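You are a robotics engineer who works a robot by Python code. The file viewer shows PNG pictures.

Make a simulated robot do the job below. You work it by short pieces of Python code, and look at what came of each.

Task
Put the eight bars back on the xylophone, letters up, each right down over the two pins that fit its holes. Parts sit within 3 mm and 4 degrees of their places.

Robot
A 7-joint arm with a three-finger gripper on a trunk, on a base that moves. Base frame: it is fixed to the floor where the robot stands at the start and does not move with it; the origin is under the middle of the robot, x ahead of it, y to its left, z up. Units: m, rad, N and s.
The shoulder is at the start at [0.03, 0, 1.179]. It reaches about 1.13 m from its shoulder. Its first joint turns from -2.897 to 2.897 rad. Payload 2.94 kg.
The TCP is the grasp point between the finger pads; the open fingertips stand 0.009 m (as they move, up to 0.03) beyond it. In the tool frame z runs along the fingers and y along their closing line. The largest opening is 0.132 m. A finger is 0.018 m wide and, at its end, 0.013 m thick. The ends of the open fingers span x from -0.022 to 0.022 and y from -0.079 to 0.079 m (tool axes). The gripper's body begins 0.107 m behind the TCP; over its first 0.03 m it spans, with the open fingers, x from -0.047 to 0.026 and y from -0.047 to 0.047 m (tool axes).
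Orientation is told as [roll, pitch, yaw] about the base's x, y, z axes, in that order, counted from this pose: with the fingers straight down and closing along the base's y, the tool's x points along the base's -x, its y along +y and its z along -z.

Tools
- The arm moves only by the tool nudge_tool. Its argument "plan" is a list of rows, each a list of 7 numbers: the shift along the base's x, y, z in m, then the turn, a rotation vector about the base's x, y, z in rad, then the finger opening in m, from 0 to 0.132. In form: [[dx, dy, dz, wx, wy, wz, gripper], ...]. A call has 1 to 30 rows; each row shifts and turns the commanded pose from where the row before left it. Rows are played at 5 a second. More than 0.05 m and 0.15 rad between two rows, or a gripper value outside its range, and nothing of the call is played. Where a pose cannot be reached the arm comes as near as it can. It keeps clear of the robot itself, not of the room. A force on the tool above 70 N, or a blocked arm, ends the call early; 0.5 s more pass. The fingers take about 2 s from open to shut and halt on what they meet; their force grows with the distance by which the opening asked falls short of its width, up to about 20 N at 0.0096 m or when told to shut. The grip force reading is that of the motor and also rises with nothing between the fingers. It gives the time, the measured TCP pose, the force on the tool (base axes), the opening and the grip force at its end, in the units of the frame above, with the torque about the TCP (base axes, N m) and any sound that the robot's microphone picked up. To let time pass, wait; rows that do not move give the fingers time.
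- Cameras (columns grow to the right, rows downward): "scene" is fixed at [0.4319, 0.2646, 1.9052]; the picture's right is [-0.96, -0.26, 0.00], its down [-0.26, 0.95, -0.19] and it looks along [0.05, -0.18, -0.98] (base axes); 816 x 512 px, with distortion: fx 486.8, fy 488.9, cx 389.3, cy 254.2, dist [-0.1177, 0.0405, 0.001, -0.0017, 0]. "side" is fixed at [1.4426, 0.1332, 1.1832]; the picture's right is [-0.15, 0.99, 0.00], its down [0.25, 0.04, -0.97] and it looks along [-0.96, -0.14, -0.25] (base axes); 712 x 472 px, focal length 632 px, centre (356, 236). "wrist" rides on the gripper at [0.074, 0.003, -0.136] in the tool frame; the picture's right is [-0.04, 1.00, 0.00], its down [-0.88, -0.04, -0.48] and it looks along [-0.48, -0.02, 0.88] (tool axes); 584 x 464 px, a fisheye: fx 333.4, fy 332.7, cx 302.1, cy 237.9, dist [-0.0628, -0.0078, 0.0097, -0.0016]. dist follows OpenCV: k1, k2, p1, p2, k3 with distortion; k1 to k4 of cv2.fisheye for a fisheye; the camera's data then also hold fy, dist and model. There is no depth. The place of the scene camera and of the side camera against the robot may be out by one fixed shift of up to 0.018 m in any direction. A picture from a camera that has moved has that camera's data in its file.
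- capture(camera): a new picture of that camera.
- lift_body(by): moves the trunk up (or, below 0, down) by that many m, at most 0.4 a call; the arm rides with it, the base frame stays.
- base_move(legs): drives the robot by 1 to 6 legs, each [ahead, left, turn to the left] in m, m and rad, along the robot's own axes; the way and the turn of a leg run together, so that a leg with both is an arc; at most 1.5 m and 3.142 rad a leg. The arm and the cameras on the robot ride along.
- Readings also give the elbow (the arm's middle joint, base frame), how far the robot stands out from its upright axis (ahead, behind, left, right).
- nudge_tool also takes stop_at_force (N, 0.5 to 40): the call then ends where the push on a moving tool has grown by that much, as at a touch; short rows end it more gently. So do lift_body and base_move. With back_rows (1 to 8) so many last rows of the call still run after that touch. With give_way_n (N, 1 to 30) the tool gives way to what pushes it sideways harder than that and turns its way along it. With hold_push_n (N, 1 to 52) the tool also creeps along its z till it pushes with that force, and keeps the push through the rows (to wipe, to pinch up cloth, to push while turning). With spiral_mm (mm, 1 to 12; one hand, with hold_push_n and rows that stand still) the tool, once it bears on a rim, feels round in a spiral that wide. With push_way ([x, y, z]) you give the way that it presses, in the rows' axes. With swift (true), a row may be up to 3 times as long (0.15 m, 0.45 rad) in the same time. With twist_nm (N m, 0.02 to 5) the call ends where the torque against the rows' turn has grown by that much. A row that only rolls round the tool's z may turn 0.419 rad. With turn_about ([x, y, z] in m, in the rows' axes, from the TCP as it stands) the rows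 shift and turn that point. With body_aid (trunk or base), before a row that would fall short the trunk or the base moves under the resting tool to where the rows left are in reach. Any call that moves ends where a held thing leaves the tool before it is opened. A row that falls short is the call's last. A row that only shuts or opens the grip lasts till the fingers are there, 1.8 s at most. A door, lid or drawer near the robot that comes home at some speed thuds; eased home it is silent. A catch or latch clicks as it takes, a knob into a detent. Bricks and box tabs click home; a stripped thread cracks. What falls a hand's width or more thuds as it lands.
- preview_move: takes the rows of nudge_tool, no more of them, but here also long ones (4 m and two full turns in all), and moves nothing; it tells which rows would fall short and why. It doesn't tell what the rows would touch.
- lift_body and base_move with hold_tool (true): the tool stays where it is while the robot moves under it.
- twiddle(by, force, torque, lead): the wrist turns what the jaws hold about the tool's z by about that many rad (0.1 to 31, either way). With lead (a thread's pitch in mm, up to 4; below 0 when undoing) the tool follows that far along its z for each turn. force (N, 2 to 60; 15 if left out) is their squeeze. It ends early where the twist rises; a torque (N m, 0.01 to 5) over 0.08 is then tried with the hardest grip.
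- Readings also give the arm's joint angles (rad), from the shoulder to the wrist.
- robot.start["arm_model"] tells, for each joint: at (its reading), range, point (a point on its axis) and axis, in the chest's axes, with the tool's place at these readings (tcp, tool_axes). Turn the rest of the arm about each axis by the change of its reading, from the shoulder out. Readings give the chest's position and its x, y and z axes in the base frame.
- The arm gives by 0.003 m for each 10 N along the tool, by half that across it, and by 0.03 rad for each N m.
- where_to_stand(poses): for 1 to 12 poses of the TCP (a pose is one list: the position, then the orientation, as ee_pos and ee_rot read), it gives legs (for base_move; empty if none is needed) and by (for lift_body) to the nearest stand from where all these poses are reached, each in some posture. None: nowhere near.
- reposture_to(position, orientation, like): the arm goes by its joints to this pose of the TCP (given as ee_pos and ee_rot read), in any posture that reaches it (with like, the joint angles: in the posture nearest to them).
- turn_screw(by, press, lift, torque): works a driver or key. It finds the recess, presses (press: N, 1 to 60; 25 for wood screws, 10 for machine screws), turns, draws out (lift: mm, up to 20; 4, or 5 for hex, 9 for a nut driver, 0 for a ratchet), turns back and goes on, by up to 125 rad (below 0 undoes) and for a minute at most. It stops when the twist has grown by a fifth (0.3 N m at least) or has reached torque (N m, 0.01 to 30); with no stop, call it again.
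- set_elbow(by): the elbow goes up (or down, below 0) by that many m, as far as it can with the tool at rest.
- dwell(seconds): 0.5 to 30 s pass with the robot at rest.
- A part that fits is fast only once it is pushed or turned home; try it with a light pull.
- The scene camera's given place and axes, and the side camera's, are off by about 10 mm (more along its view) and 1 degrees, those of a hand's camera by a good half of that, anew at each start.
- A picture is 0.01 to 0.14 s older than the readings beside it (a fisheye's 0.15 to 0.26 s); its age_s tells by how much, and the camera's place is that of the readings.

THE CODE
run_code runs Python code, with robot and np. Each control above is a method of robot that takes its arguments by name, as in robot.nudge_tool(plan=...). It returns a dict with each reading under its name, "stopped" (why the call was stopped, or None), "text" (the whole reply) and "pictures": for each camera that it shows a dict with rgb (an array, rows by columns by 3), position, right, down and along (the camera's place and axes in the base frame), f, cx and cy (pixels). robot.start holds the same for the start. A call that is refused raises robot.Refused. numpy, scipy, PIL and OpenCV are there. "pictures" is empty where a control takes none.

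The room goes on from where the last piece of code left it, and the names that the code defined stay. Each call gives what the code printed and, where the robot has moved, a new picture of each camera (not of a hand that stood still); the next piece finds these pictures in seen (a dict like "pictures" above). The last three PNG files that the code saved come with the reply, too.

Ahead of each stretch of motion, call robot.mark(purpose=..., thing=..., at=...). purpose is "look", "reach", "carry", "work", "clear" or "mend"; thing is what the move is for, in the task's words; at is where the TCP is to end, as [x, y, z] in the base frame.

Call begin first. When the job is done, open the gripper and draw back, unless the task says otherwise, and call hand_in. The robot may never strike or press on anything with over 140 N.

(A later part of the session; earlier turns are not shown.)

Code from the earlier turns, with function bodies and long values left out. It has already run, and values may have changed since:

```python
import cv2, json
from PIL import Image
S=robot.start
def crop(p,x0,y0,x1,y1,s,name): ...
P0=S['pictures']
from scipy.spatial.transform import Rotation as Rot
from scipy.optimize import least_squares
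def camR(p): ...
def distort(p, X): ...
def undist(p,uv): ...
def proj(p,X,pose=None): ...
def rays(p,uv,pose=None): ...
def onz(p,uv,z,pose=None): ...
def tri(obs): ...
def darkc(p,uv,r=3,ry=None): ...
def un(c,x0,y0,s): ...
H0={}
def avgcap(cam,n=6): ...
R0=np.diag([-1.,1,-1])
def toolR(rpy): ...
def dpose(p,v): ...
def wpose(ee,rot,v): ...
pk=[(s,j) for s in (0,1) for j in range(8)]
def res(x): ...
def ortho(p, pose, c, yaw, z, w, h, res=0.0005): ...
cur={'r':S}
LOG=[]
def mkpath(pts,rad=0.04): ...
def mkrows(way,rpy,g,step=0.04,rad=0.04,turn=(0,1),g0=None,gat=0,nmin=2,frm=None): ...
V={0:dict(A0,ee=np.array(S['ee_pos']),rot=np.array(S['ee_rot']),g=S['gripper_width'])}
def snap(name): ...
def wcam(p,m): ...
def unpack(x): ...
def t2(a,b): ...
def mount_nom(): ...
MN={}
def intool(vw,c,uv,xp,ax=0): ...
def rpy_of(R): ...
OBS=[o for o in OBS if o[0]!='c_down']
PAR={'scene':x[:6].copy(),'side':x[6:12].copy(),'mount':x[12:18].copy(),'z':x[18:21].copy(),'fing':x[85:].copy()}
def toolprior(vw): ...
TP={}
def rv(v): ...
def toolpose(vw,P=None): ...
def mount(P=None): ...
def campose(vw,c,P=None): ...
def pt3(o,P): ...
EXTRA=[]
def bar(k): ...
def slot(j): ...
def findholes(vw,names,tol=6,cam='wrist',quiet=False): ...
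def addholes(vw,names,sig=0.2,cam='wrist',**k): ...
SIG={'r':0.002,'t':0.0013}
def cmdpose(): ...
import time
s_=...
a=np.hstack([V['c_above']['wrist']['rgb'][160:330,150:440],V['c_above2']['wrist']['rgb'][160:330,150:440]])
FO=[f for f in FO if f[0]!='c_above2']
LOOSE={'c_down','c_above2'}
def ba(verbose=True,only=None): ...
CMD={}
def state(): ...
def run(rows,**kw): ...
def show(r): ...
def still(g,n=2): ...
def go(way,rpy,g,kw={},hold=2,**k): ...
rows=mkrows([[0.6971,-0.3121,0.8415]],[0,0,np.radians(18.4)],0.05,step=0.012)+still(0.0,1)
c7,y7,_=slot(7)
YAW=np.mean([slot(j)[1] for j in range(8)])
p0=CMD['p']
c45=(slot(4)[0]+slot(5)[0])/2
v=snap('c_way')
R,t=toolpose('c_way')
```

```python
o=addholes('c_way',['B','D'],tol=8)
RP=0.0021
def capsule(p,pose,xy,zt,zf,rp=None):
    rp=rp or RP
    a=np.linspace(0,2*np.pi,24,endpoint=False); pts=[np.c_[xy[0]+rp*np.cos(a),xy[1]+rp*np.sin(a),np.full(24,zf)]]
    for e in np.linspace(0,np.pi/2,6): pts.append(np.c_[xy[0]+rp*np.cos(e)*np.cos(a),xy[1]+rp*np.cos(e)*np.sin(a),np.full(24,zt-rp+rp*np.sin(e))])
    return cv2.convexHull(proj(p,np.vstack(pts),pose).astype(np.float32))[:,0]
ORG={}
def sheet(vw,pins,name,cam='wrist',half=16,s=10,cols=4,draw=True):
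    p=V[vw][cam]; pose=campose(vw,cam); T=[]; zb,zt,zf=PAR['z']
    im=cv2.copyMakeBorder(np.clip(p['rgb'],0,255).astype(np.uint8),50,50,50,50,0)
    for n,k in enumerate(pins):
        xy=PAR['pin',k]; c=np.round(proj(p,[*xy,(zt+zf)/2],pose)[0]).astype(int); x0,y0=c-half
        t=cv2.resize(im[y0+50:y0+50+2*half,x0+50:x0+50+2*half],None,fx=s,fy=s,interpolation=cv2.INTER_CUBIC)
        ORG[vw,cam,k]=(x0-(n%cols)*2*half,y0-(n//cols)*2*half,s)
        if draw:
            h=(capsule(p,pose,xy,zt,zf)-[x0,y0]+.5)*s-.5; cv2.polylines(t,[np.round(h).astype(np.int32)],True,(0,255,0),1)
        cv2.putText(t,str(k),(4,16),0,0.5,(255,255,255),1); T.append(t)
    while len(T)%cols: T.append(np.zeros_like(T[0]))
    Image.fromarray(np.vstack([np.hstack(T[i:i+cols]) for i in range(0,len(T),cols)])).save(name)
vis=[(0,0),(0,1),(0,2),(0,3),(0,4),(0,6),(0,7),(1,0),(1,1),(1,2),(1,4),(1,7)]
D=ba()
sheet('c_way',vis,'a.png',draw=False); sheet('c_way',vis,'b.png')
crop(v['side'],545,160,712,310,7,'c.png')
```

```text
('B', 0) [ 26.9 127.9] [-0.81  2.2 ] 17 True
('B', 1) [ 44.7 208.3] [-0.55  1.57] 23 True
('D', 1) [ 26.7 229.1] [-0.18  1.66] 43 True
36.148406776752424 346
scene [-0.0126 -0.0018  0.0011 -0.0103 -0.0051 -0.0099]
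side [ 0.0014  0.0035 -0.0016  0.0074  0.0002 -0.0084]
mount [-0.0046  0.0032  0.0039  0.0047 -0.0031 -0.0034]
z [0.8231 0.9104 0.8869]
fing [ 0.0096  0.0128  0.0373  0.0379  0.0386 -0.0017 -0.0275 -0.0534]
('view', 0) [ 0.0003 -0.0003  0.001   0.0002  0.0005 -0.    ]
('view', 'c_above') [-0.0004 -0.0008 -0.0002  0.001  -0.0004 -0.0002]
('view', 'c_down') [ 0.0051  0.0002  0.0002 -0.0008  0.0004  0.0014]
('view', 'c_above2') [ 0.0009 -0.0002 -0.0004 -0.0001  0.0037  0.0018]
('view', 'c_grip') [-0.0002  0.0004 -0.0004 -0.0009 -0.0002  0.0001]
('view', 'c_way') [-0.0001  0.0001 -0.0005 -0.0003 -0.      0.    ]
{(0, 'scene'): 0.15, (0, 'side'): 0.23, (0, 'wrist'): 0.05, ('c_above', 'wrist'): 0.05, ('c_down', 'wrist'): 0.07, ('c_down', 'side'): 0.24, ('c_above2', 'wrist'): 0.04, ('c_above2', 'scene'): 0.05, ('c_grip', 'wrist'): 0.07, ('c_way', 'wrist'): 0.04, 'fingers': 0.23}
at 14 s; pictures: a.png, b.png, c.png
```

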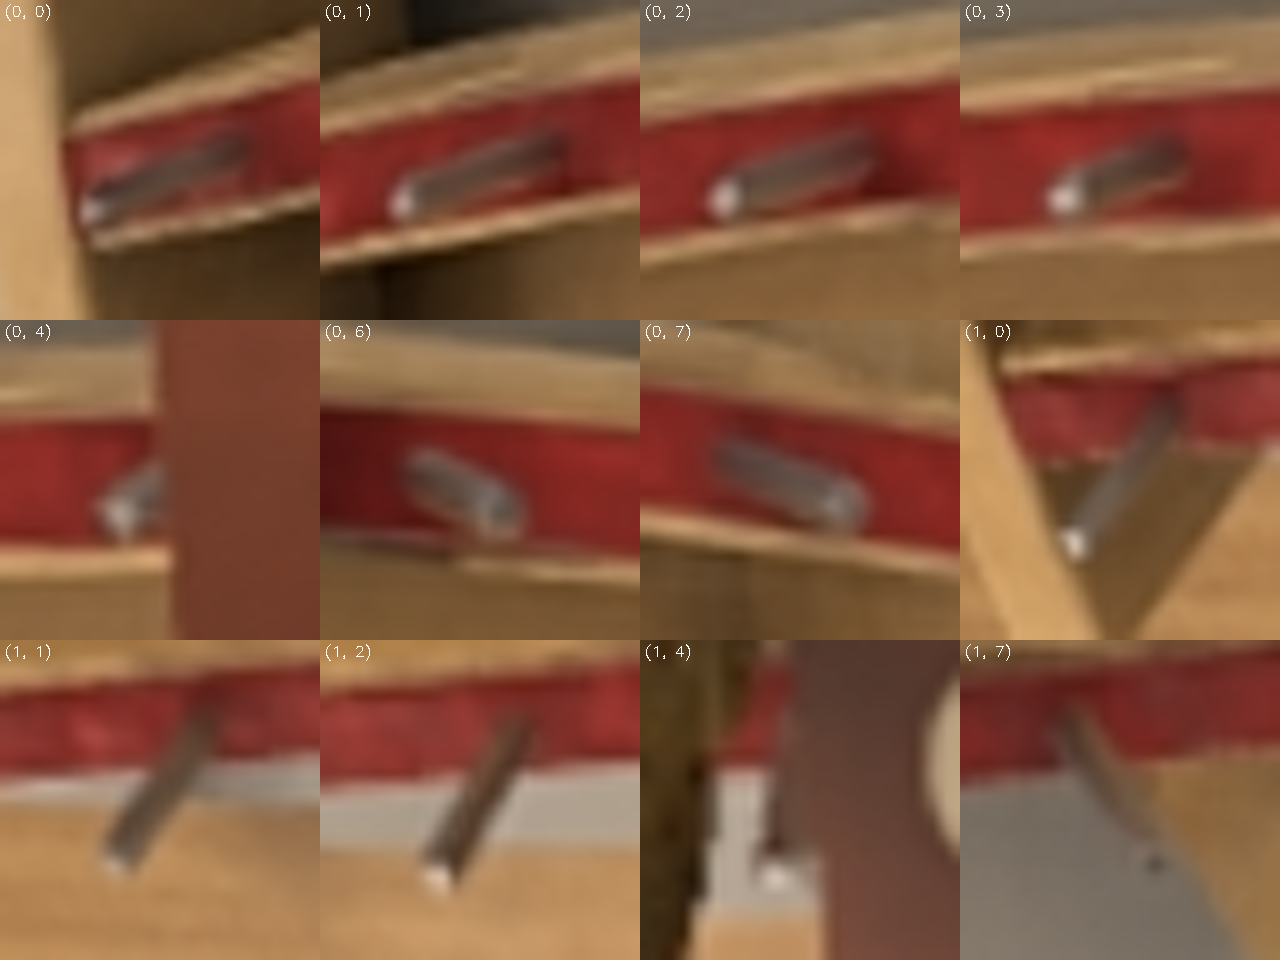

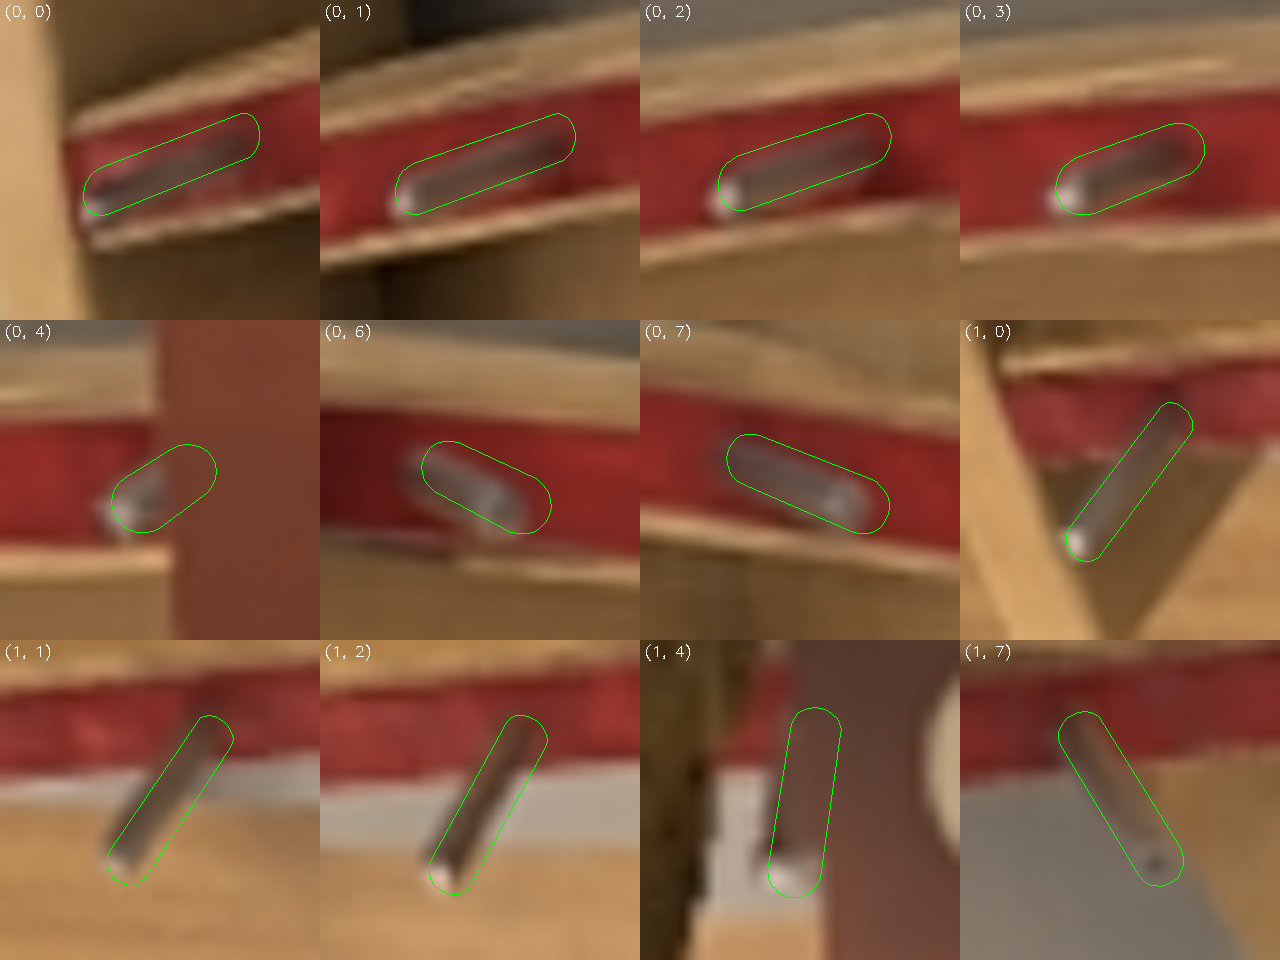

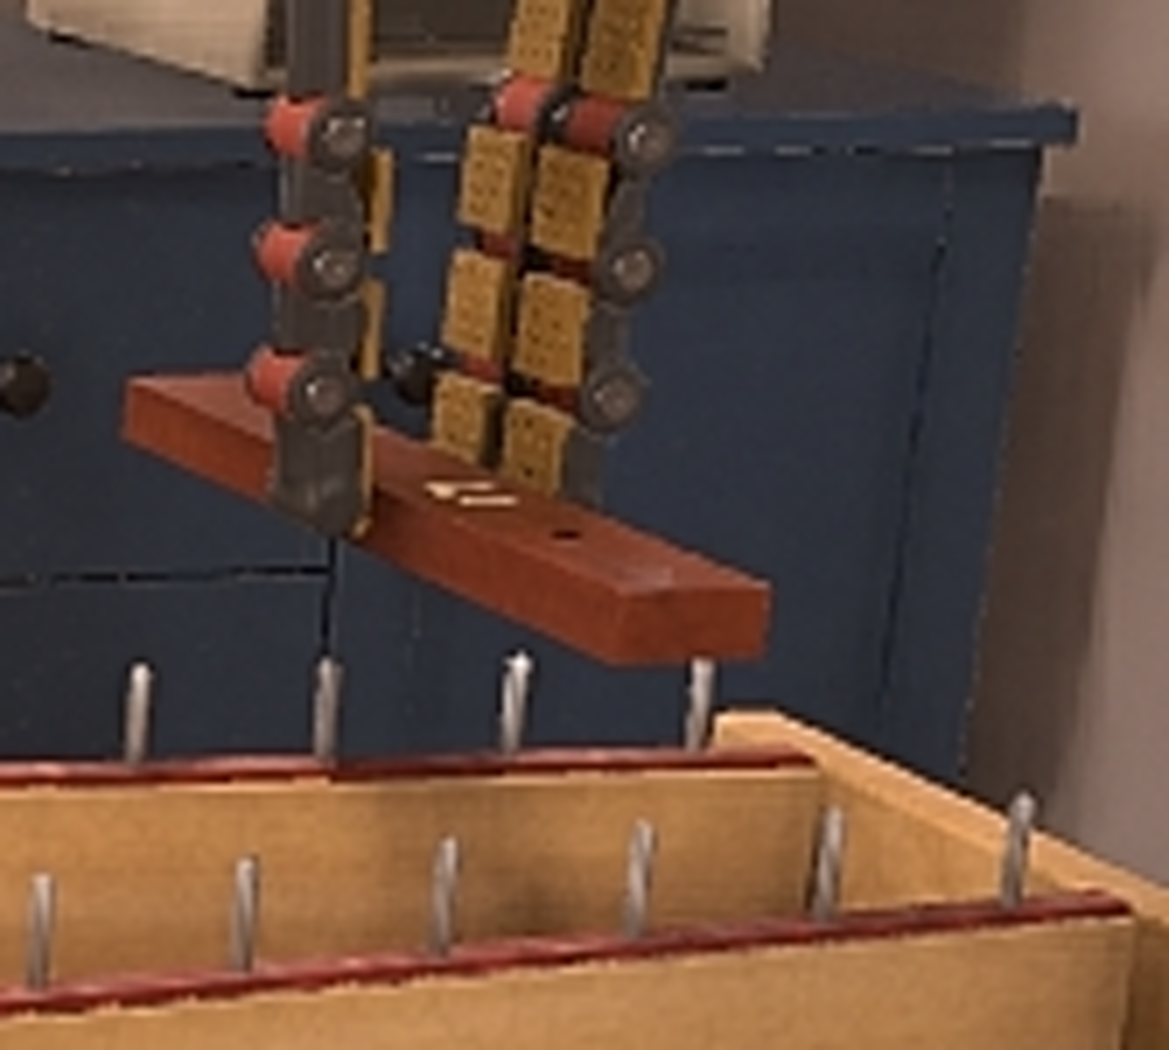

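```python
def pt3(o,P):
    if o[2]=='hole': return [*P['hole',o[3]],P['z'][0]]
    if o[2]=='free': return P['free',o[3]]
    return [*P['pin',o[3]],{'tip':P['z'][1],'dome':P['z'][1]-0.002,'base':P['z'][2]}[o[2]]]
def addpins(vw,d,cam='wrist',sig=0.4):
    for k,(dm,bs) in d.items():
        x0,y0,s=ORG[vw,cam,k]
        if dm: OBS.append((vw,cam,'dome',k,un(dm,x0,y0,s),sig))
        if bs: OBS.append((vw,cam,'base',k,un(bs,x0,y0,s),sig*1.3))
addpins('c_way',{(0,0):((100,204),(232,147)),(0,1):((412,199),(547,147)),(0,2):((734,195),(853,148)),(0,3):((1074,195),(1165,158)),(0,4):((126,514),None),(0,6):((497,511),(428,474)),(0,7):((844,508),(738,461)),(1,0):((1080,535),(1170,410)),(1,1):((122,857),(205,728)),(1,2):((442,868),(517,733)),(1,7):((1150,855),(1075,727))})
PAR['frame']=np.array([*slot(0)[0],YAW,0.043,0.15,0.0064])
def pinmodel(f,s,j):
    u=np.array([np.cos(f[2]),np.sin(f[2])]); w=np.array([-u[1],u[0]])
    return f[:2]+w*f[3]*j+u*(f[4]-f[5]*j)*(s-.5)
def regular(P): return np.array([P['pin',k]-pinmodel(P['frame'],*k) for k in pk])/0.00015
ORDER=['C','D','E','F','G','A','B','c']
def spacing(P): return np.array([np.linalg.norm(P['hole',(n,1)]-P['hole',(n,0)])-(P['frame'][4]-P['frame'][5]*j) for j,n in enumerate(ORDER)])/0.0003
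EXTRA[:]=[regular,spacing]
MN['R'],MN['t']=mount_nom(); TP.clear()
D=ba(); print(D['c_way','wrist'].round(1).T); print(D['regular'].T*.15, D['spacing']*.3)
def rimfit(p,uv,r0):
    # centre of a hole's rim: outermost strong edge along spokes, ellipse fit
    from scipy.ndimage import map_coordinates as mc
    im=np.asarray(p['rgb'],float); c=np.array(uv,float)
    for it in range(3):
        pts=[]
        for a in np.linspace(0,2*np.pi,48,endpoint=False):
            rr=np.arange(r0+3.0,r0*0.45,-0.1); d=np.array([np.cos(a),np.sin(a)])
            pr=np.stack([mc(im[...,i],[c[1]+rr*d[1],c[0]+rr*d[0]],order=1) for i in range(3)],1)
            df=np.linalg.norm(pr-pr[:6].mean(0),axis=1)
            ii=np.where(df>14)[0]
            if not len(ii): continue
            i=ii[0]; pkv=df[i:i+14].max(); i2=np.where(df>0.5*pkv)[0][0]
            pts.append(c+rr[i2]*d)
        pts=np.array(pts,np.float32); e=cv2.fitEllipse(pts); c=np.array(e[0])
    return c,e[1]
for vw in ('c_grip','c_way'):
    print(vw,rimfit(V[vw]['wrist'],(285,129.5),7),rimfit(V[vw]['wrist'],(296.5,304),5.2),darkc(V[vw]['wrist'],(296.5,304),7.5))
def heldholes(vw,uv):
    W=onz(V[vw]['wrist'],uv,PAR['z'][0],campose(vw,'wrist')); R,t=toolpose(vw); return (W-t)@R, R[2]
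uvh=[rimfit(V['c_grip']['wrist'],(285,129.5),7)[0],rimfit(V['c_grip']['wrist'],(296.5,304),5.2)[0]]
Ht,up=heldholes('c_grip',uvh); print(Ht,up,np.linalg.norm(Ht[0]-Ht[1]),slot(7))
R,t=toolpose('c_way'); print(proj(P0['side'],t+Ht@R.T,campose(0,'side')),un((566,534),545,160,7))
```

```text
44.96531542320339 428
scene [-0.0145 -0.0009  0.0007 -0.0088 -0.004  -0.0122]
side [ 0.0018  0.0027 -0.0015  0.0061 -0.0005 -0.0079]
mount [-0.0042  0.0027  0.004   0.0045 -0.0031 -0.0035]
z [0.8232 0.9106 0.8872]
fing [ 0.0095  0.0128  0.0373  0.0378  0.0385 -0.0016 -0.0274 -0.0532]
('view', 0) [ 0.0003 -0.0003  0.0009  0.0004  0.0005 -0.0001]
('view', 'c_above') [-0.0002 -0.0007 -0.0002  0.001  -0.0004 -0.0002]
('view', 'c_down') [ 0.0053  0.0003  0.0003 -0.0008  0.0003  0.0014]
('view', 'c_above2') [ 0.0012 -0.0001 -0.0002 -0.0002  0.0036  0.0017]
('view', 'c_grip') [-0.0001  0.0004 -0.0003 -0.0009 -0.0002  0.0001]
('view', 'c_way') [-0.0004  0.0001 -0.0005 -0.0004  0.0001  0.0002]
frame [0.5922 0.1678 0.3118 0.043  0.1491 0.0063]
{(0, 'scene'): 0.19, (0, 'side'): 0.26, (0, 'wrist'): 0.05, ('c_above', 'wrist'): 0.06, ('c_down', 'wrist'): 0.08, ('c_down', 'side'): 0.23, ('c_above2', 'wrist'): 0.04, ('c_above2', 'scene'): 0.05, ('c_grip', 'wrist'): 0.06, ('c_way', 'wrist'): 0.16, 'fingers': 0.23, 'regular': 0.17, 'spacing': 0.37}
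[[-0.1 -0.  -0.1 -0.2  0.5 -0.1  0.1 -0.1  0.3 -0.2  0.  -0.   0.   0.1  0.  -0.2  0.1  0.2 -0.1  0.2  0.2  0.1  0.2 -0.1]
 [-0.   0.1 -0.   0.   0.1 -0.1  0.  -0.1  0.3 -0.   0.1 -0.2  0.   0.2 -0.1  0.2 -0.1  0.4 -0.2 -0.1 -0.1 -0.1  0.1  0.1]]
[[-0.0338 -0.0022 -0.0304 -0.0201  0.0172 -0.0186 -0.0321 -0.0046  0.0054  0.0626  0.0283  0.0038  0.0299  0.0012 -0.0152  0.0087]
 [ 0.006  -0.0005 -0.0148  0.0192  0.0104 -0.0078 -0.0168  0.0184 -0.0467  0.0378 -0.0243  0.0182  0.0508  0.0177 -0.032  -0.0355]] [ 0.0577 -0.1432 -0.1057 -0.1595 -0.1255 -0.057  -0.0507  0.1264]
c_grip (array([284.7152, 129.783 ]), (14.124765396118164, 15.280646324157715)) (array([296.5715, 304.0281]), (9.398820877075195, 12.506359100341797)) [296.5334 303.8833]
c_way (array([285.2027, 130.1377]), (14.361534118652344, 15.267723083496094)) (array([296.2838, 303.7613]), (8.832469940185547, 11.240829467773438)) [296.3303 303.694 ]
[[ 0.0508 -0.0002  0.0194]
 [-0.0543 -0.0002  0.019 ]] [ 0.0042  0.0032 -1.    ] 0.10506076999136889 (array([0.4998, 0.4545]), np.float64(0.31122222594547866), np.float64(0.1048742465883818))
[[586.2375 219.1207]
 [626.3069 235.9486]] [625.4286 235.8571]
at 14 s; pictures: none, as the robot has not moved
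```

```python
HELD={}
def held_update(vw,uv=None,verbose=True):
    Rm,tm=mount(); p=V[vw]['wrist']
    uv0=proj(p,HELD['H'],(Rm,tm)); out=[]; got=[]
    for i in (0,1):
        r0=0.0033*333/np.linalg.norm(HELD['H'][i]-tm)*(1 if i==0 else .95)
        q=rimfit(p,uv0[i],r0)[0] if i==0 else darkc(p,darkc(p,uv0[i],r0+2.5),r0+2.5)
        if uv is not None and uv[i] is not None: q=np.array(uv[i])
        out.append(onz(p,q,HELD['z'][i],(Rm,tm))[0]); got.append(q-uv0[i])
    HELD['H']=np.array(out)
    if verbose: print('held',HELD['H'].ravel(),'spacing',np.linalg.norm(out[0]-out[1]).round(4),'shift px',np.round(got,2).ravel())
def goal(j,z):
    c,y,_=slot(j); H=HELD['H']@R0.T; d=H[1]-H[0]; yaw=y-np.arctan2(d[1],d[0])
    m=Rot.from_euler('z',yaw).apply(H.mean(0)); return np.array([c[0]-m[0],c[1]-m[1],z]),yaw
def misfit(vw,j):
    R,t=toolpose(vw); W=t+HELD['H']@R.T; e=np.array([PAR['pin',(i,j)]-W[i,:2] for i in (0,1)])
    d=W[1]-W[0]; dy=slot(j)[1]-np.arctan2(d[1],d[0])
    print('pin-hole mm',(e*1000).round(2).tolist(),'dyaw',round(dy,4),'bottom over tips mm',((W[:,2]-0.013-PAR['z'][1])*1000).round(1),'true',t,rpy_of(R))
    return e.mean(0),dy
HELD.update(H=Ht,z=Ht[:,2]); held_update('c_way')
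g,yaw=goal(7,0.9475); print(g,yaw)
g[:2]-=[-0.0003,0.001]
r=go([[*(g[:2]),0.972],g],[0,0,yaw-0.003],0.0,step=0.035,rad=0.03)
v=snap('c_hov'); held_update('c_hov'); misfit('c_hov',7)
vis=[(0,2),(0,3),(0,4),(0,5),(0,6),(1,1),(1,2),(1,3),(1,4),(1,5),(1,6),(0,7)]
sheet('c_hov',vis,'a.png',draw=False); sheet('c_hov',vis,'b.png')
crop(v['side'],600,190,712,310,8,'c.png')
```

```text
held [ 0.0506  0.0001  0.0194 -0.054  -0.0004  0.019 ] spacing 0.1046 shift px [ 0.53  0.36 -0.24 -0.33]
[0.4981 0.4541 0.9475] 0.31536577269821714
{'stopped': None, 'time_s': 15.4, 'ee_pos': [0.4984, 0.4539, 0.9477], 'ee_rot': [0.001, 0.002, 0.314], 'ft_force': [0.2, -0.4, -1.5], 'wrist_torque': [-0.01, 0.03, 0.01], 'gripper_width': 0.0301, 'grip_force': 19.6}
{'mean force': [0.46, 0.56, -0.72]}
cmd [0.4984 0.4531 0.9475] [0.     0.     0.3124]
held [ 0.0506 -0.      0.0194 -0.0541 -0.0004  0.019 ] spacing 0.1047 shift px [-0.2  -0.14 -0.03  0.05]
pin-hole mm [[-0.21, 0.29], [-0.06, 0.39]] dyaw 0.0005 bottom over tips mm [4.5 4.7] true [0.4983 0.4538 0.9473] [0.002  0.0029 0.3143]
at 15 s; pictures: scene, wrist, side, a.png, b.png, c.png
```

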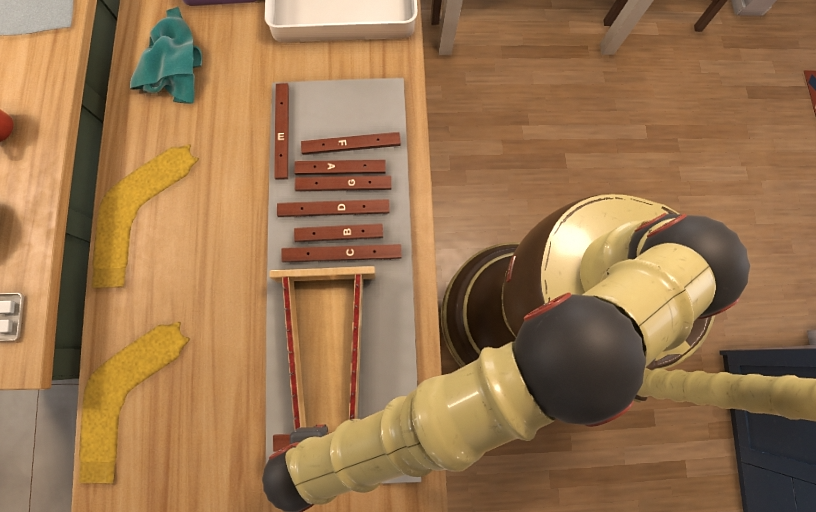

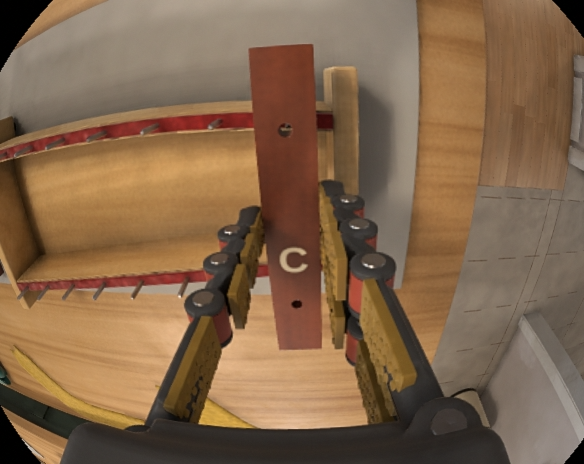

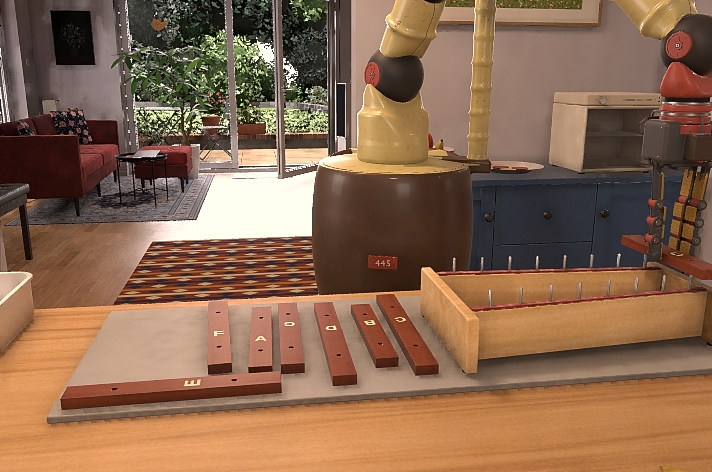

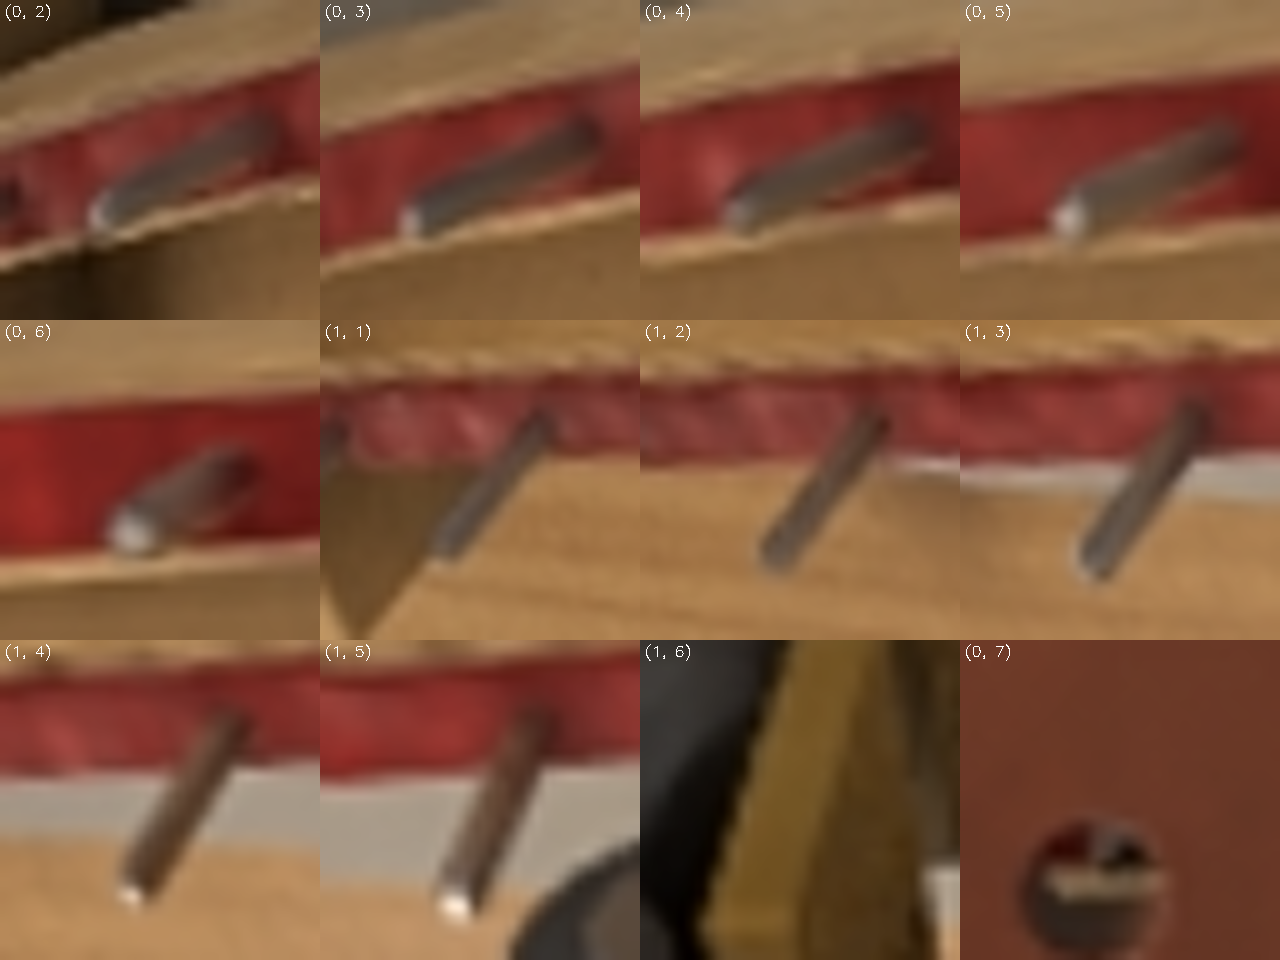

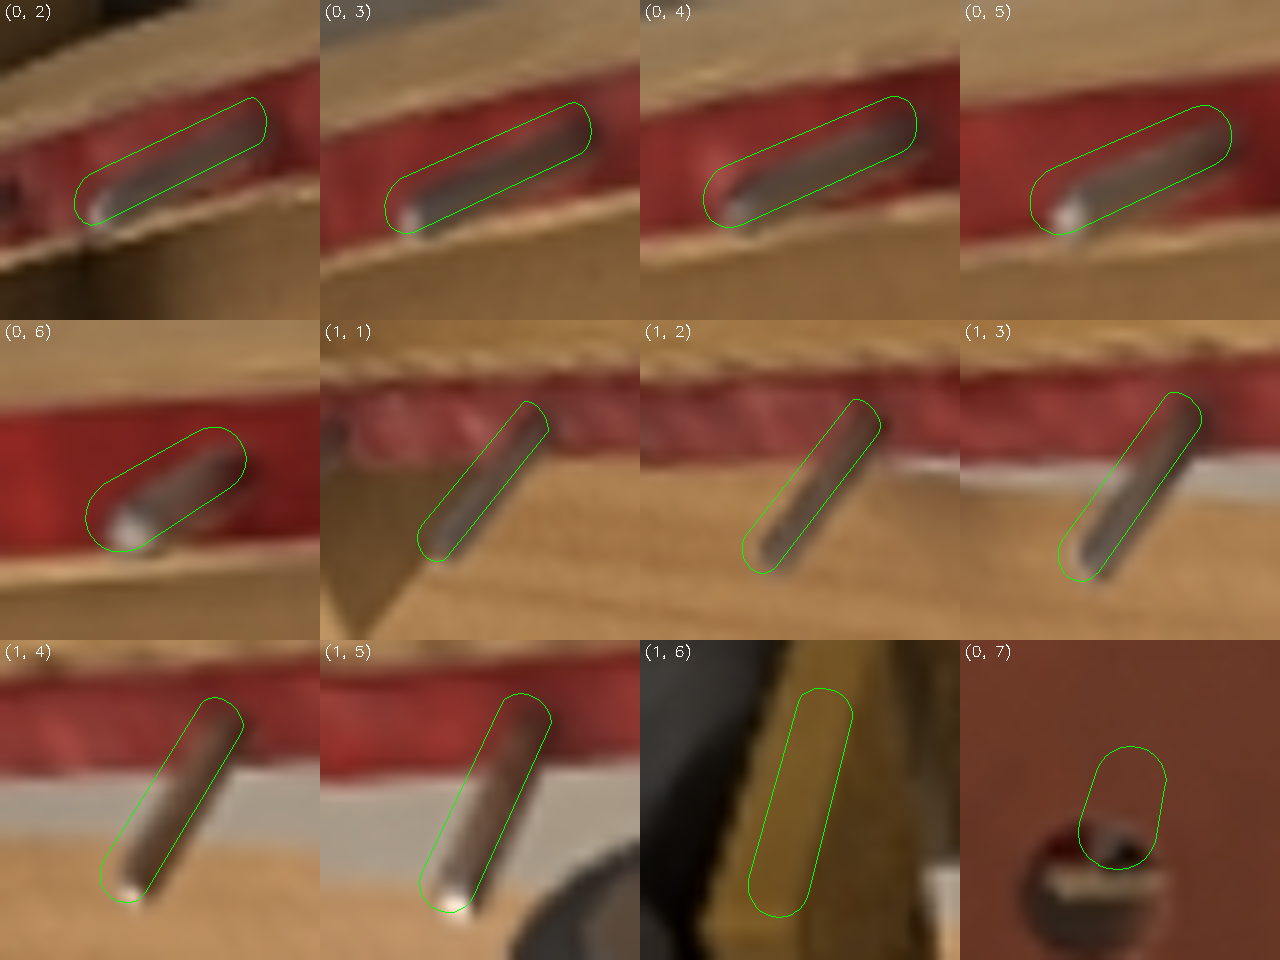

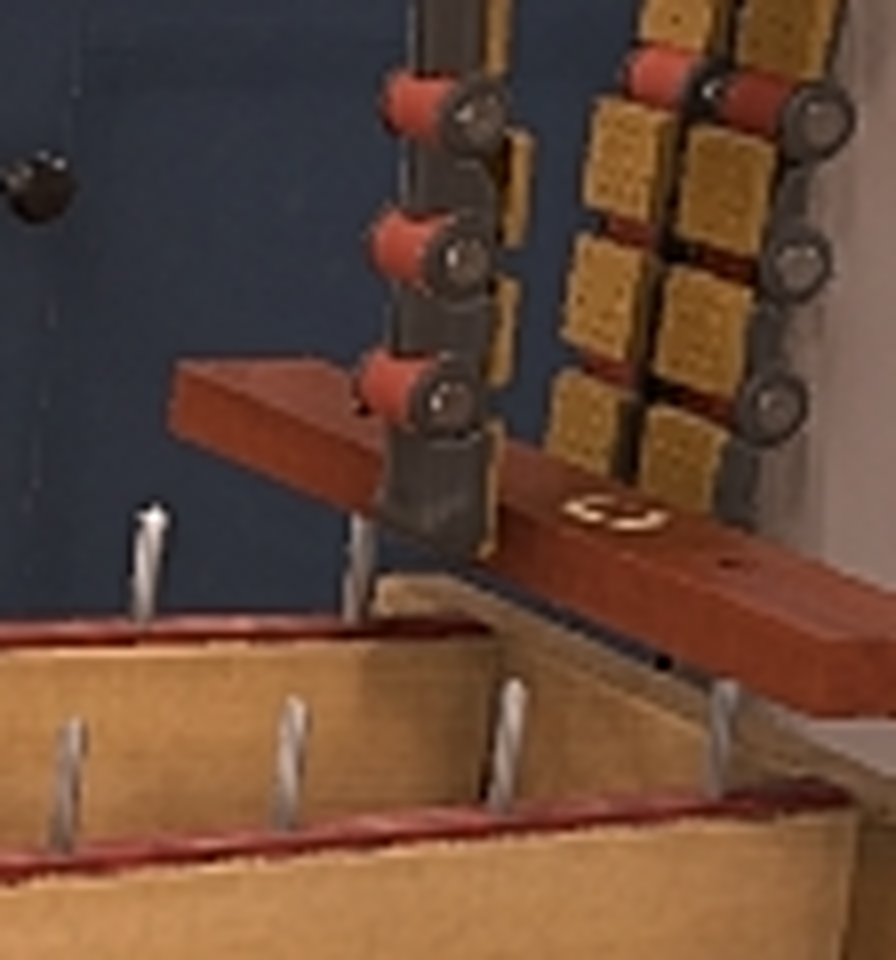

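```python
addpins('c_hov',{(0,2):((110,210),(260,130)),(0,3):((425,216),(584,134)),(0,4):((748,208),(907,131)),(0,5):((1078,213),(1218,142)),(0,6):((138,528),(229,469)),(1,1):((448,546),(541,421)),(1,2):((778,553),(874,421)),(1,3):((1098,559),(1193,417)),(1,4):((140,883),(231,723)),(1,5):((464,892),(536,724))})
MN['R'],MN['t']=mount_nom(); TP.clear()
D=ba(); print(D['c_hov','wrist'].round(1).T)
Ht,up=heldholes('c_grip',uvh); HELD.update(H=Ht,z=Ht[:,2]); held_update('c_hov'); e,dy=misfit('c_hov',7)
R,t=toolpose('c_hov'); print(proj(P0['side'],t+HELD['H']@R.T,campose(0,'side')),un((731,563),600,190,8))
RP=0.0018
sheet('c_hov',vis,'b.png')
sheet(0,pk,'a.png',cam='side',half=12,s=10,cols=4)
```

```text
52.45981352831946 474
scene [-0.0145 -0.0011  0.0001 -0.0089 -0.0036 -0.0119]
side [ 0.0017  0.0027 -0.0021  0.0068 -0.0008 -0.0081]
mount [-0.0046  0.0019  0.0045  0.0046 -0.0033 -0.0036]
z [0.8229 0.9102 0.8869]
fing [ 0.0097  0.0128  0.0373  0.0379  0.0385 -0.0014 -0.0272 -0.053 ]
('view', 0) [ 0.0005 -0.0002  0.001   0.0003  0.0007 -0.0002]
('view', 'c_above') [-0.0002 -0.0007 -0.0001  0.001  -0.0005 -0.0003]
('view', 'c_down') [ 0.0054  0.0005  0.0004 -0.0007  0.0002  0.0012]
('view', 'c_above2') [ 0.0012  0.0001 -0.0002 -0.0001  0.0036  0.0016]
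('view', 'c_grip') [-0.0001  0.0005 -0.0004 -0.0009 -0.0003 -0.0001]
('view', 'c_way') [-0.0002  0.0001 -0.0003 -0.      0.0005  0.0001]
frame [0.5924 0.168  0.3112 0.0431 0.1492 0.0063]
('view', 'c_hov') [-0.0003 -0.0003 -0.0004 -0.0003 -0.0004  0.0004]
{(0, 'scene'): 0.19, (0, 'side'): 0.26, (0, 'wrist'): 0.05, ('c_above', 'wrist'): 0.06, ('c_down', 'wrist'): 0.07, ('c_down', 'side'): 0.23, ('c_above2', 'wrist'): 0.04, ('c_above2', 'scene'): 0.05, ('c_grip', 'wrist'): 0.06, ('c_way', 'wrist'): 0.16, ('c_hov', 'wrist'): 0.25, 'fingers': 0.23, 'regular': 0.19, 'spacing': 0.37}
[[-0.3  0.3 -0.3  0.2 -0.1  0.1  0.1 -0.   0.1 -0.2 -0.1  0.5 -0.4  0.3 -0.4  0.3 -0.   0.4 -0.1  0.3]
 [-0.3 -0.  -0.3  0.4 -0.2  0.3 -0.2  0.5 -0.   0.3 -0.1  0.2  0.2  0.1  0.2 -0.1 -0.2  0.1 -0.2 -0.2]]
held [ 0.0508 -0.      0.0196 -0.054  -0.0005  0.0192] spacing 0.1048 shift px [ 0.33  0.21 -0.27 -0.28]
pin-hole mm [[0.5, 1.24], [0.62, 1.39]] dyaw 0.0011 bottom over tips mm [5.1 5.3] true [0.498  0.4534 0.9478] [0.0014 0.0025 0.3138]
[[645.9604 241.1415]
 [691.4126 259.9835]] [690.9375 259.9375]
at 15 s; pictures: b.png, a.png
```

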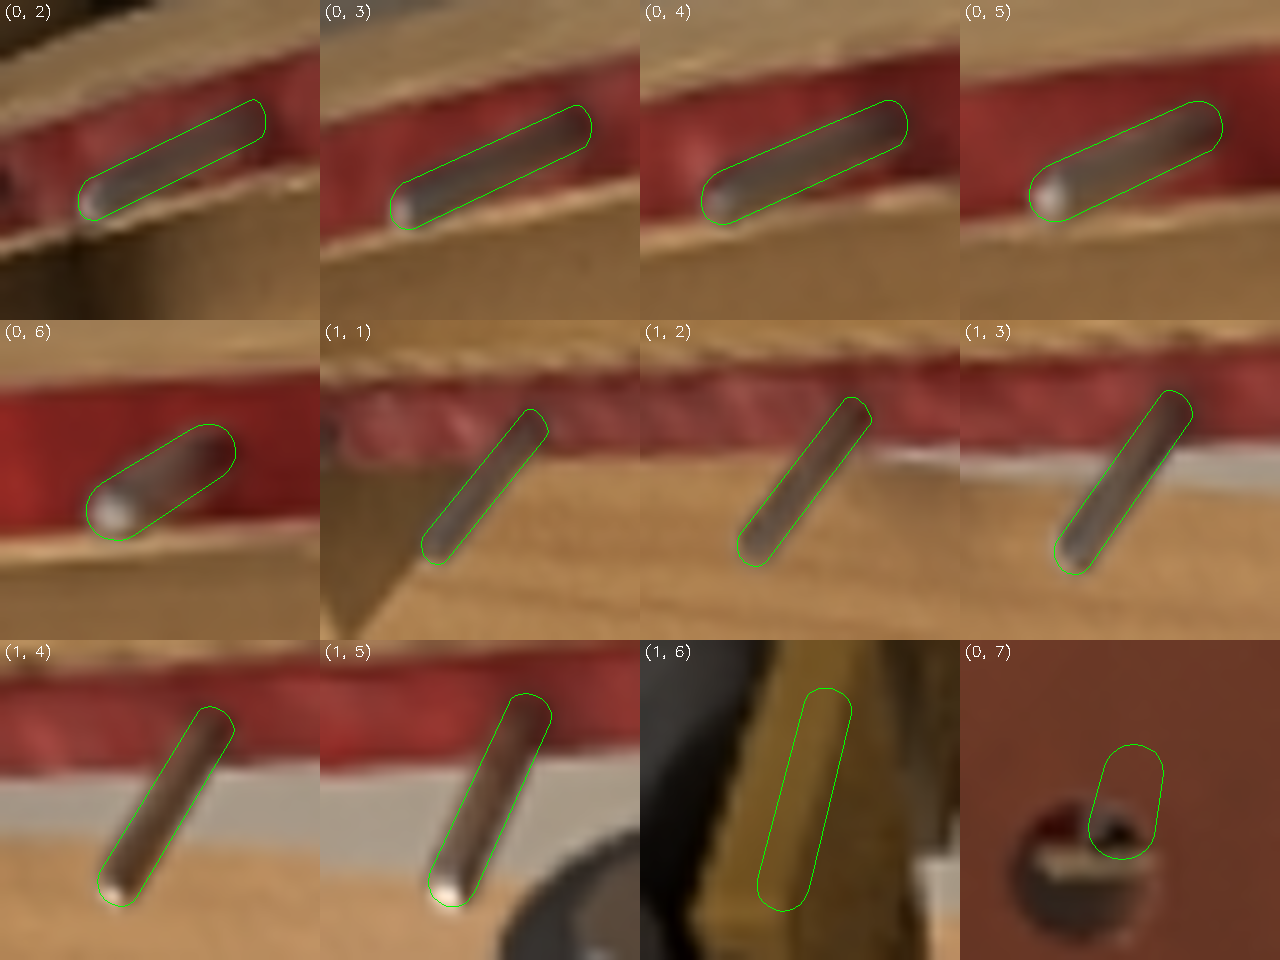

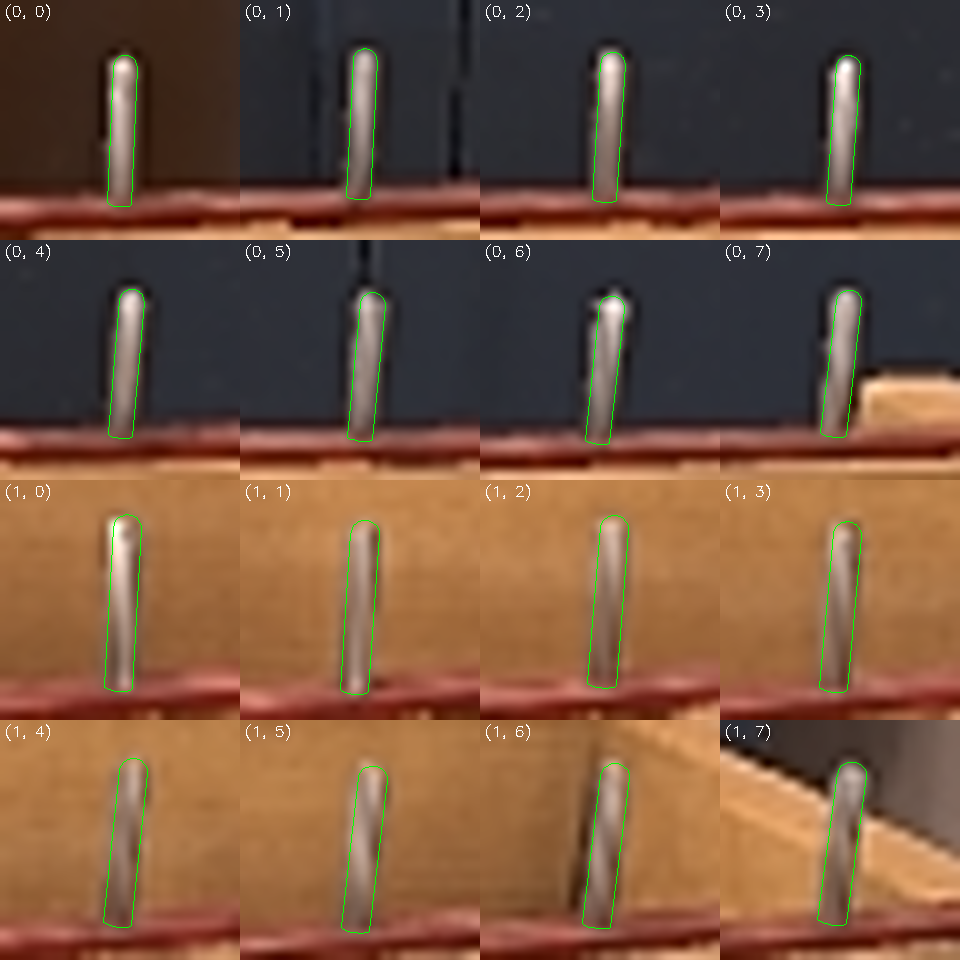

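```python
def lower(e,dy,dz,F=5):
    rows=[[e[0],e[1],-0.002,0,0,dy,0.0]]; rest=dz-0.002-0.005; n=int(np.ceil(rest/0.005))
    rows+=[[0,0,-rest/n,0,0,0,0.0]]*n+[[0,0,-0.003,0,0,0,0.0],[0,0,-0.002,0,0,0,0.0]]+still(0.0,1)
    return run(rows,stop_at_force=F)
r=lower(e,dy,0.0295)
v=snap('c_set'); misfit('c_set',7)
crop(v['side'],600,200,712,320,8,'a.png')
crop(v['wrist'],190,60,410,330,4,'b.png')
```

```text
{'stopped': None, 'time_s': 17.4, 'ee_pos': [0.499, 0.4541, 0.9195], 'ee_rot': [0.003, 0.002, 0.314], 'ft_force': [0.5, 0.0, 2.5], 'wrist_torque': [0.08, -0.17, 0.03], 'gripper_width': 0.0301, 'grip_force': 19.9}
cmd [0.499  0.4544 0.918 ] [0.     0.     0.3134]
pin-hole mm [[-0.88, 0.63], [-0.76, 0.82]] dyaw 0.0014 bottom over tips mm [-23.1 -22.9] true [0.4994 0.4539 0.9196] [0.0031 0.0021 0.3135]
at 17 s; pictures: scene, wrist, side, a.png, b.png
```

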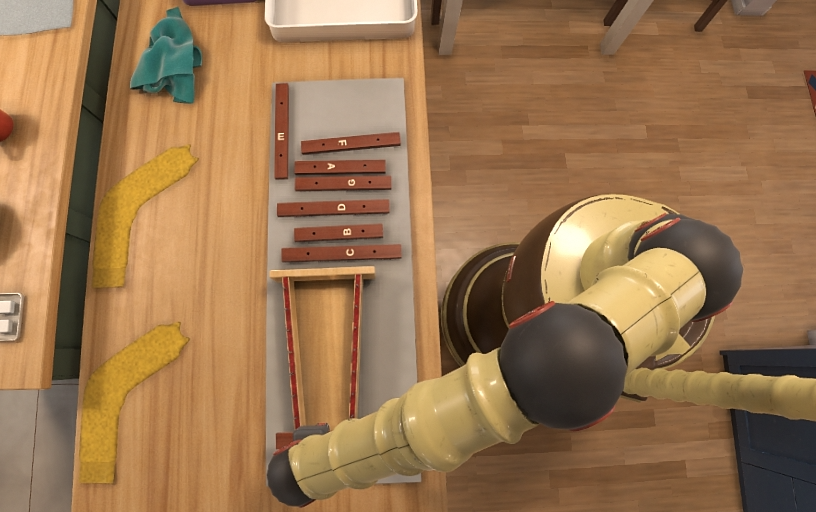

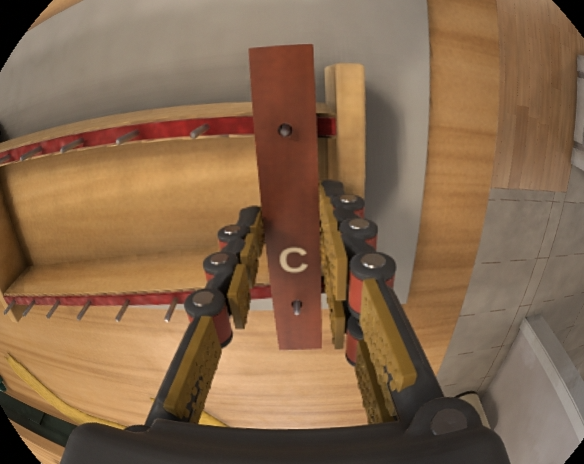

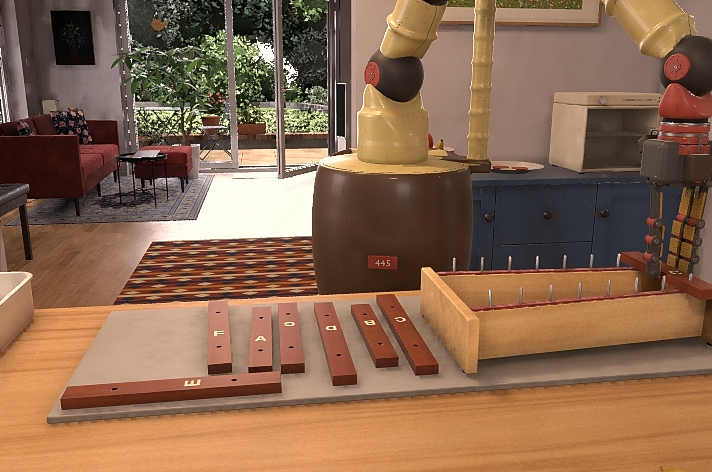

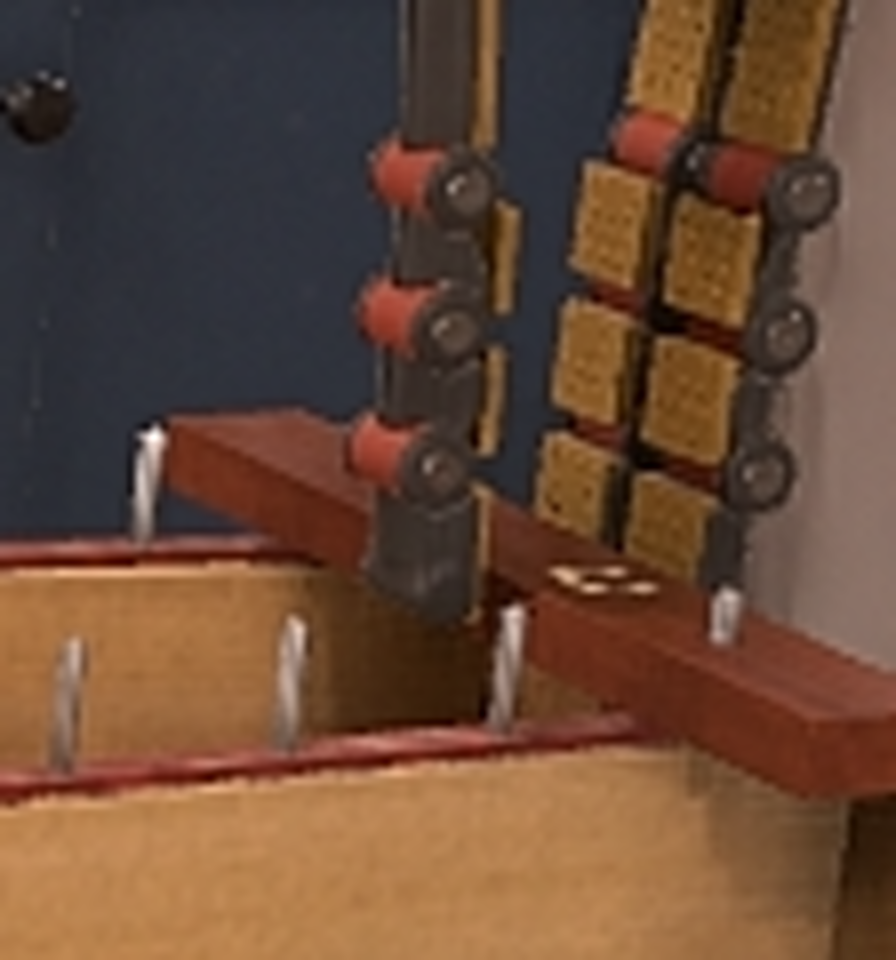

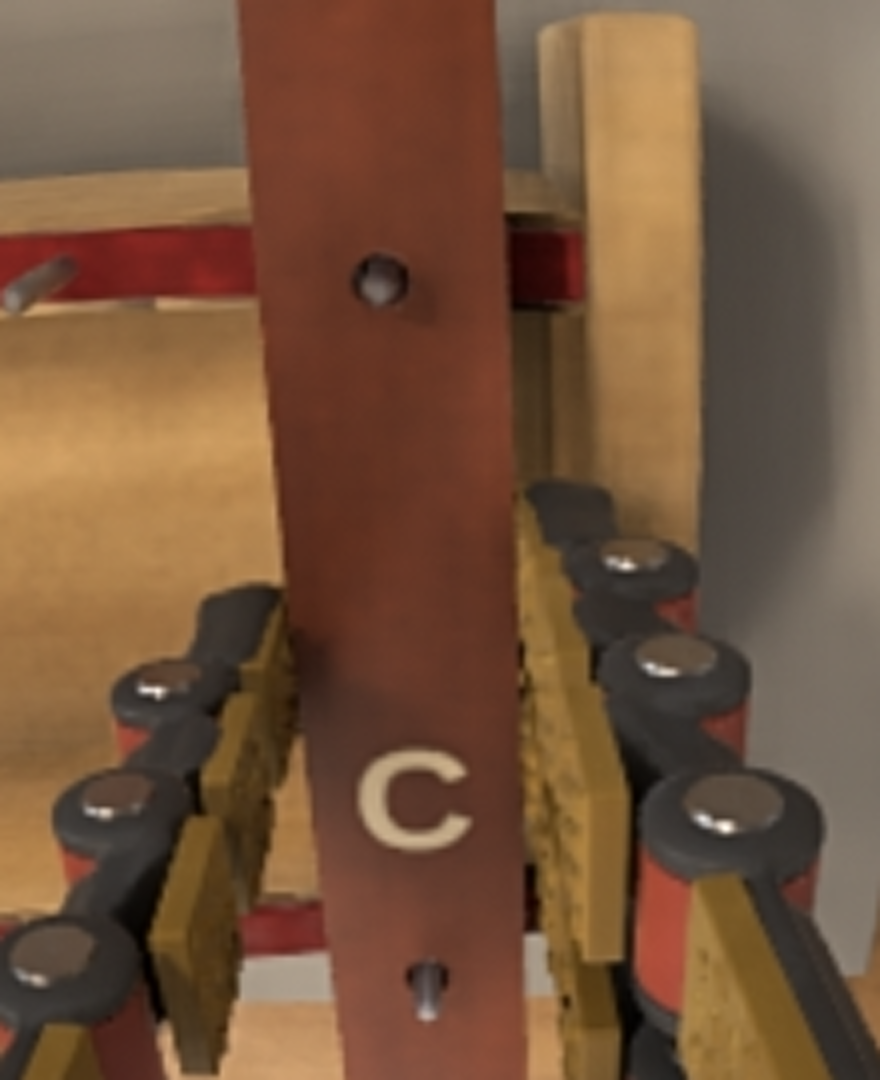

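```python
ZH=0.868
def release_and_reach(prev,name,label,gopen=0.042,g2=None,tgt=None,yaw=None,turn=(0.1,0.85)):
    g2=g2 or gopen
    p0=CMD['p'].copy()
    robot.mark(purpose='clear',thing=prev,at=list(p0))
    run(still(gopen,1))
    c,y,_=bar(name); y=y if yaw is None else yaw; c=c if tgt is None else tgt
    robot.mark(purpose='reach',thing=label,at=[*c,0.842])
    return go([[p0[0],p0[1],0.985],[*c,0.975],[*c,ZH]],[0,0,y],g2,g0=gopen,gat=0.05,step=0.045,rad=[0.04,0.07],turn=turn)
def locate(vw,names):
    o=addholes(vw,names,quiet=True)
    D=ba(False,only={'groups':[(vw,'wrist')],'pars':[('view',vw)]})
    print({f'{k[0]}{k[1]}':e.round(1).tolist() for k,e in zip(o,D[vw,'wrist'])}); R,t=toolpose(vw); print('true',t,rpy_of(R),PAR['view',vw])
r=release_and_reach('short C bar','F','F bar')
v=snap('F_above'); locate('F_above','FAGDBE'); print(bar('F'))
crop(v['side'],600,220,712,320,8,'a.png')
```

```text
{'stopped': None, 'time_s': 18.3, 'ee_pos': [0.4984, 0.4537, 0.9179], 'ee_rot': [0.001, 0.004, 0.314], 'ft_force': [-0.4, -0.2, 0.0], 'wrist_torque': [-0.02, -0.01, -0.01], 'gripper_width': 0.0422, 'grip_force': 0.1}
{'mean force': [-0.08, -0.29, 1.5]}
cmd [0.499  0.4544 0.918 ] [0.     0.     0.3134]
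{'stopped': None, 'time_s': 23.8, 'ee_pos': [0.6372, -0.1871, 0.8666], 'ee_rot': [-0.003, 0.003, 0.359], 'ft_force': [-0.3, -0.5, 0.0], 'wrist_torque': [0.01, -0.01, 0.01], 'gripper_width': 0.0422, 'grip_force': 0.0}
{'mean force': [-0.35, -0.04, -0.12]}
cmd [ 0.6384 -0.1873  0.868 ] [0.     0.     0.3646]
{'F0': [-0.2, 0.0], 'F1': [-0.2, -0.1], 'A0': [-0.2, -0.0], 'G0': [-0.1, -0.0], 'G1': [0.9, -0.3], 'D0': [-0.0, 0.1], 'D1': [0.0, 0.1], 'B0': [0.0, 0.2], 'B1': [-0.1, 0.1], 'E1': [-0.3, -0.0]}
true [ 0.6369 -0.1894  0.8674] [-0.0024  0.0033  0.3606] [ 0.0012  0.0002  0.0004 -0.0001 -0.002   0.0008]
(array([ 0.6384, -0.1873]), np.float64(0.36462838642965456), np.float64(0.130098984342786))
at 24 s; pictures: scene, wrist, side, a.png
```

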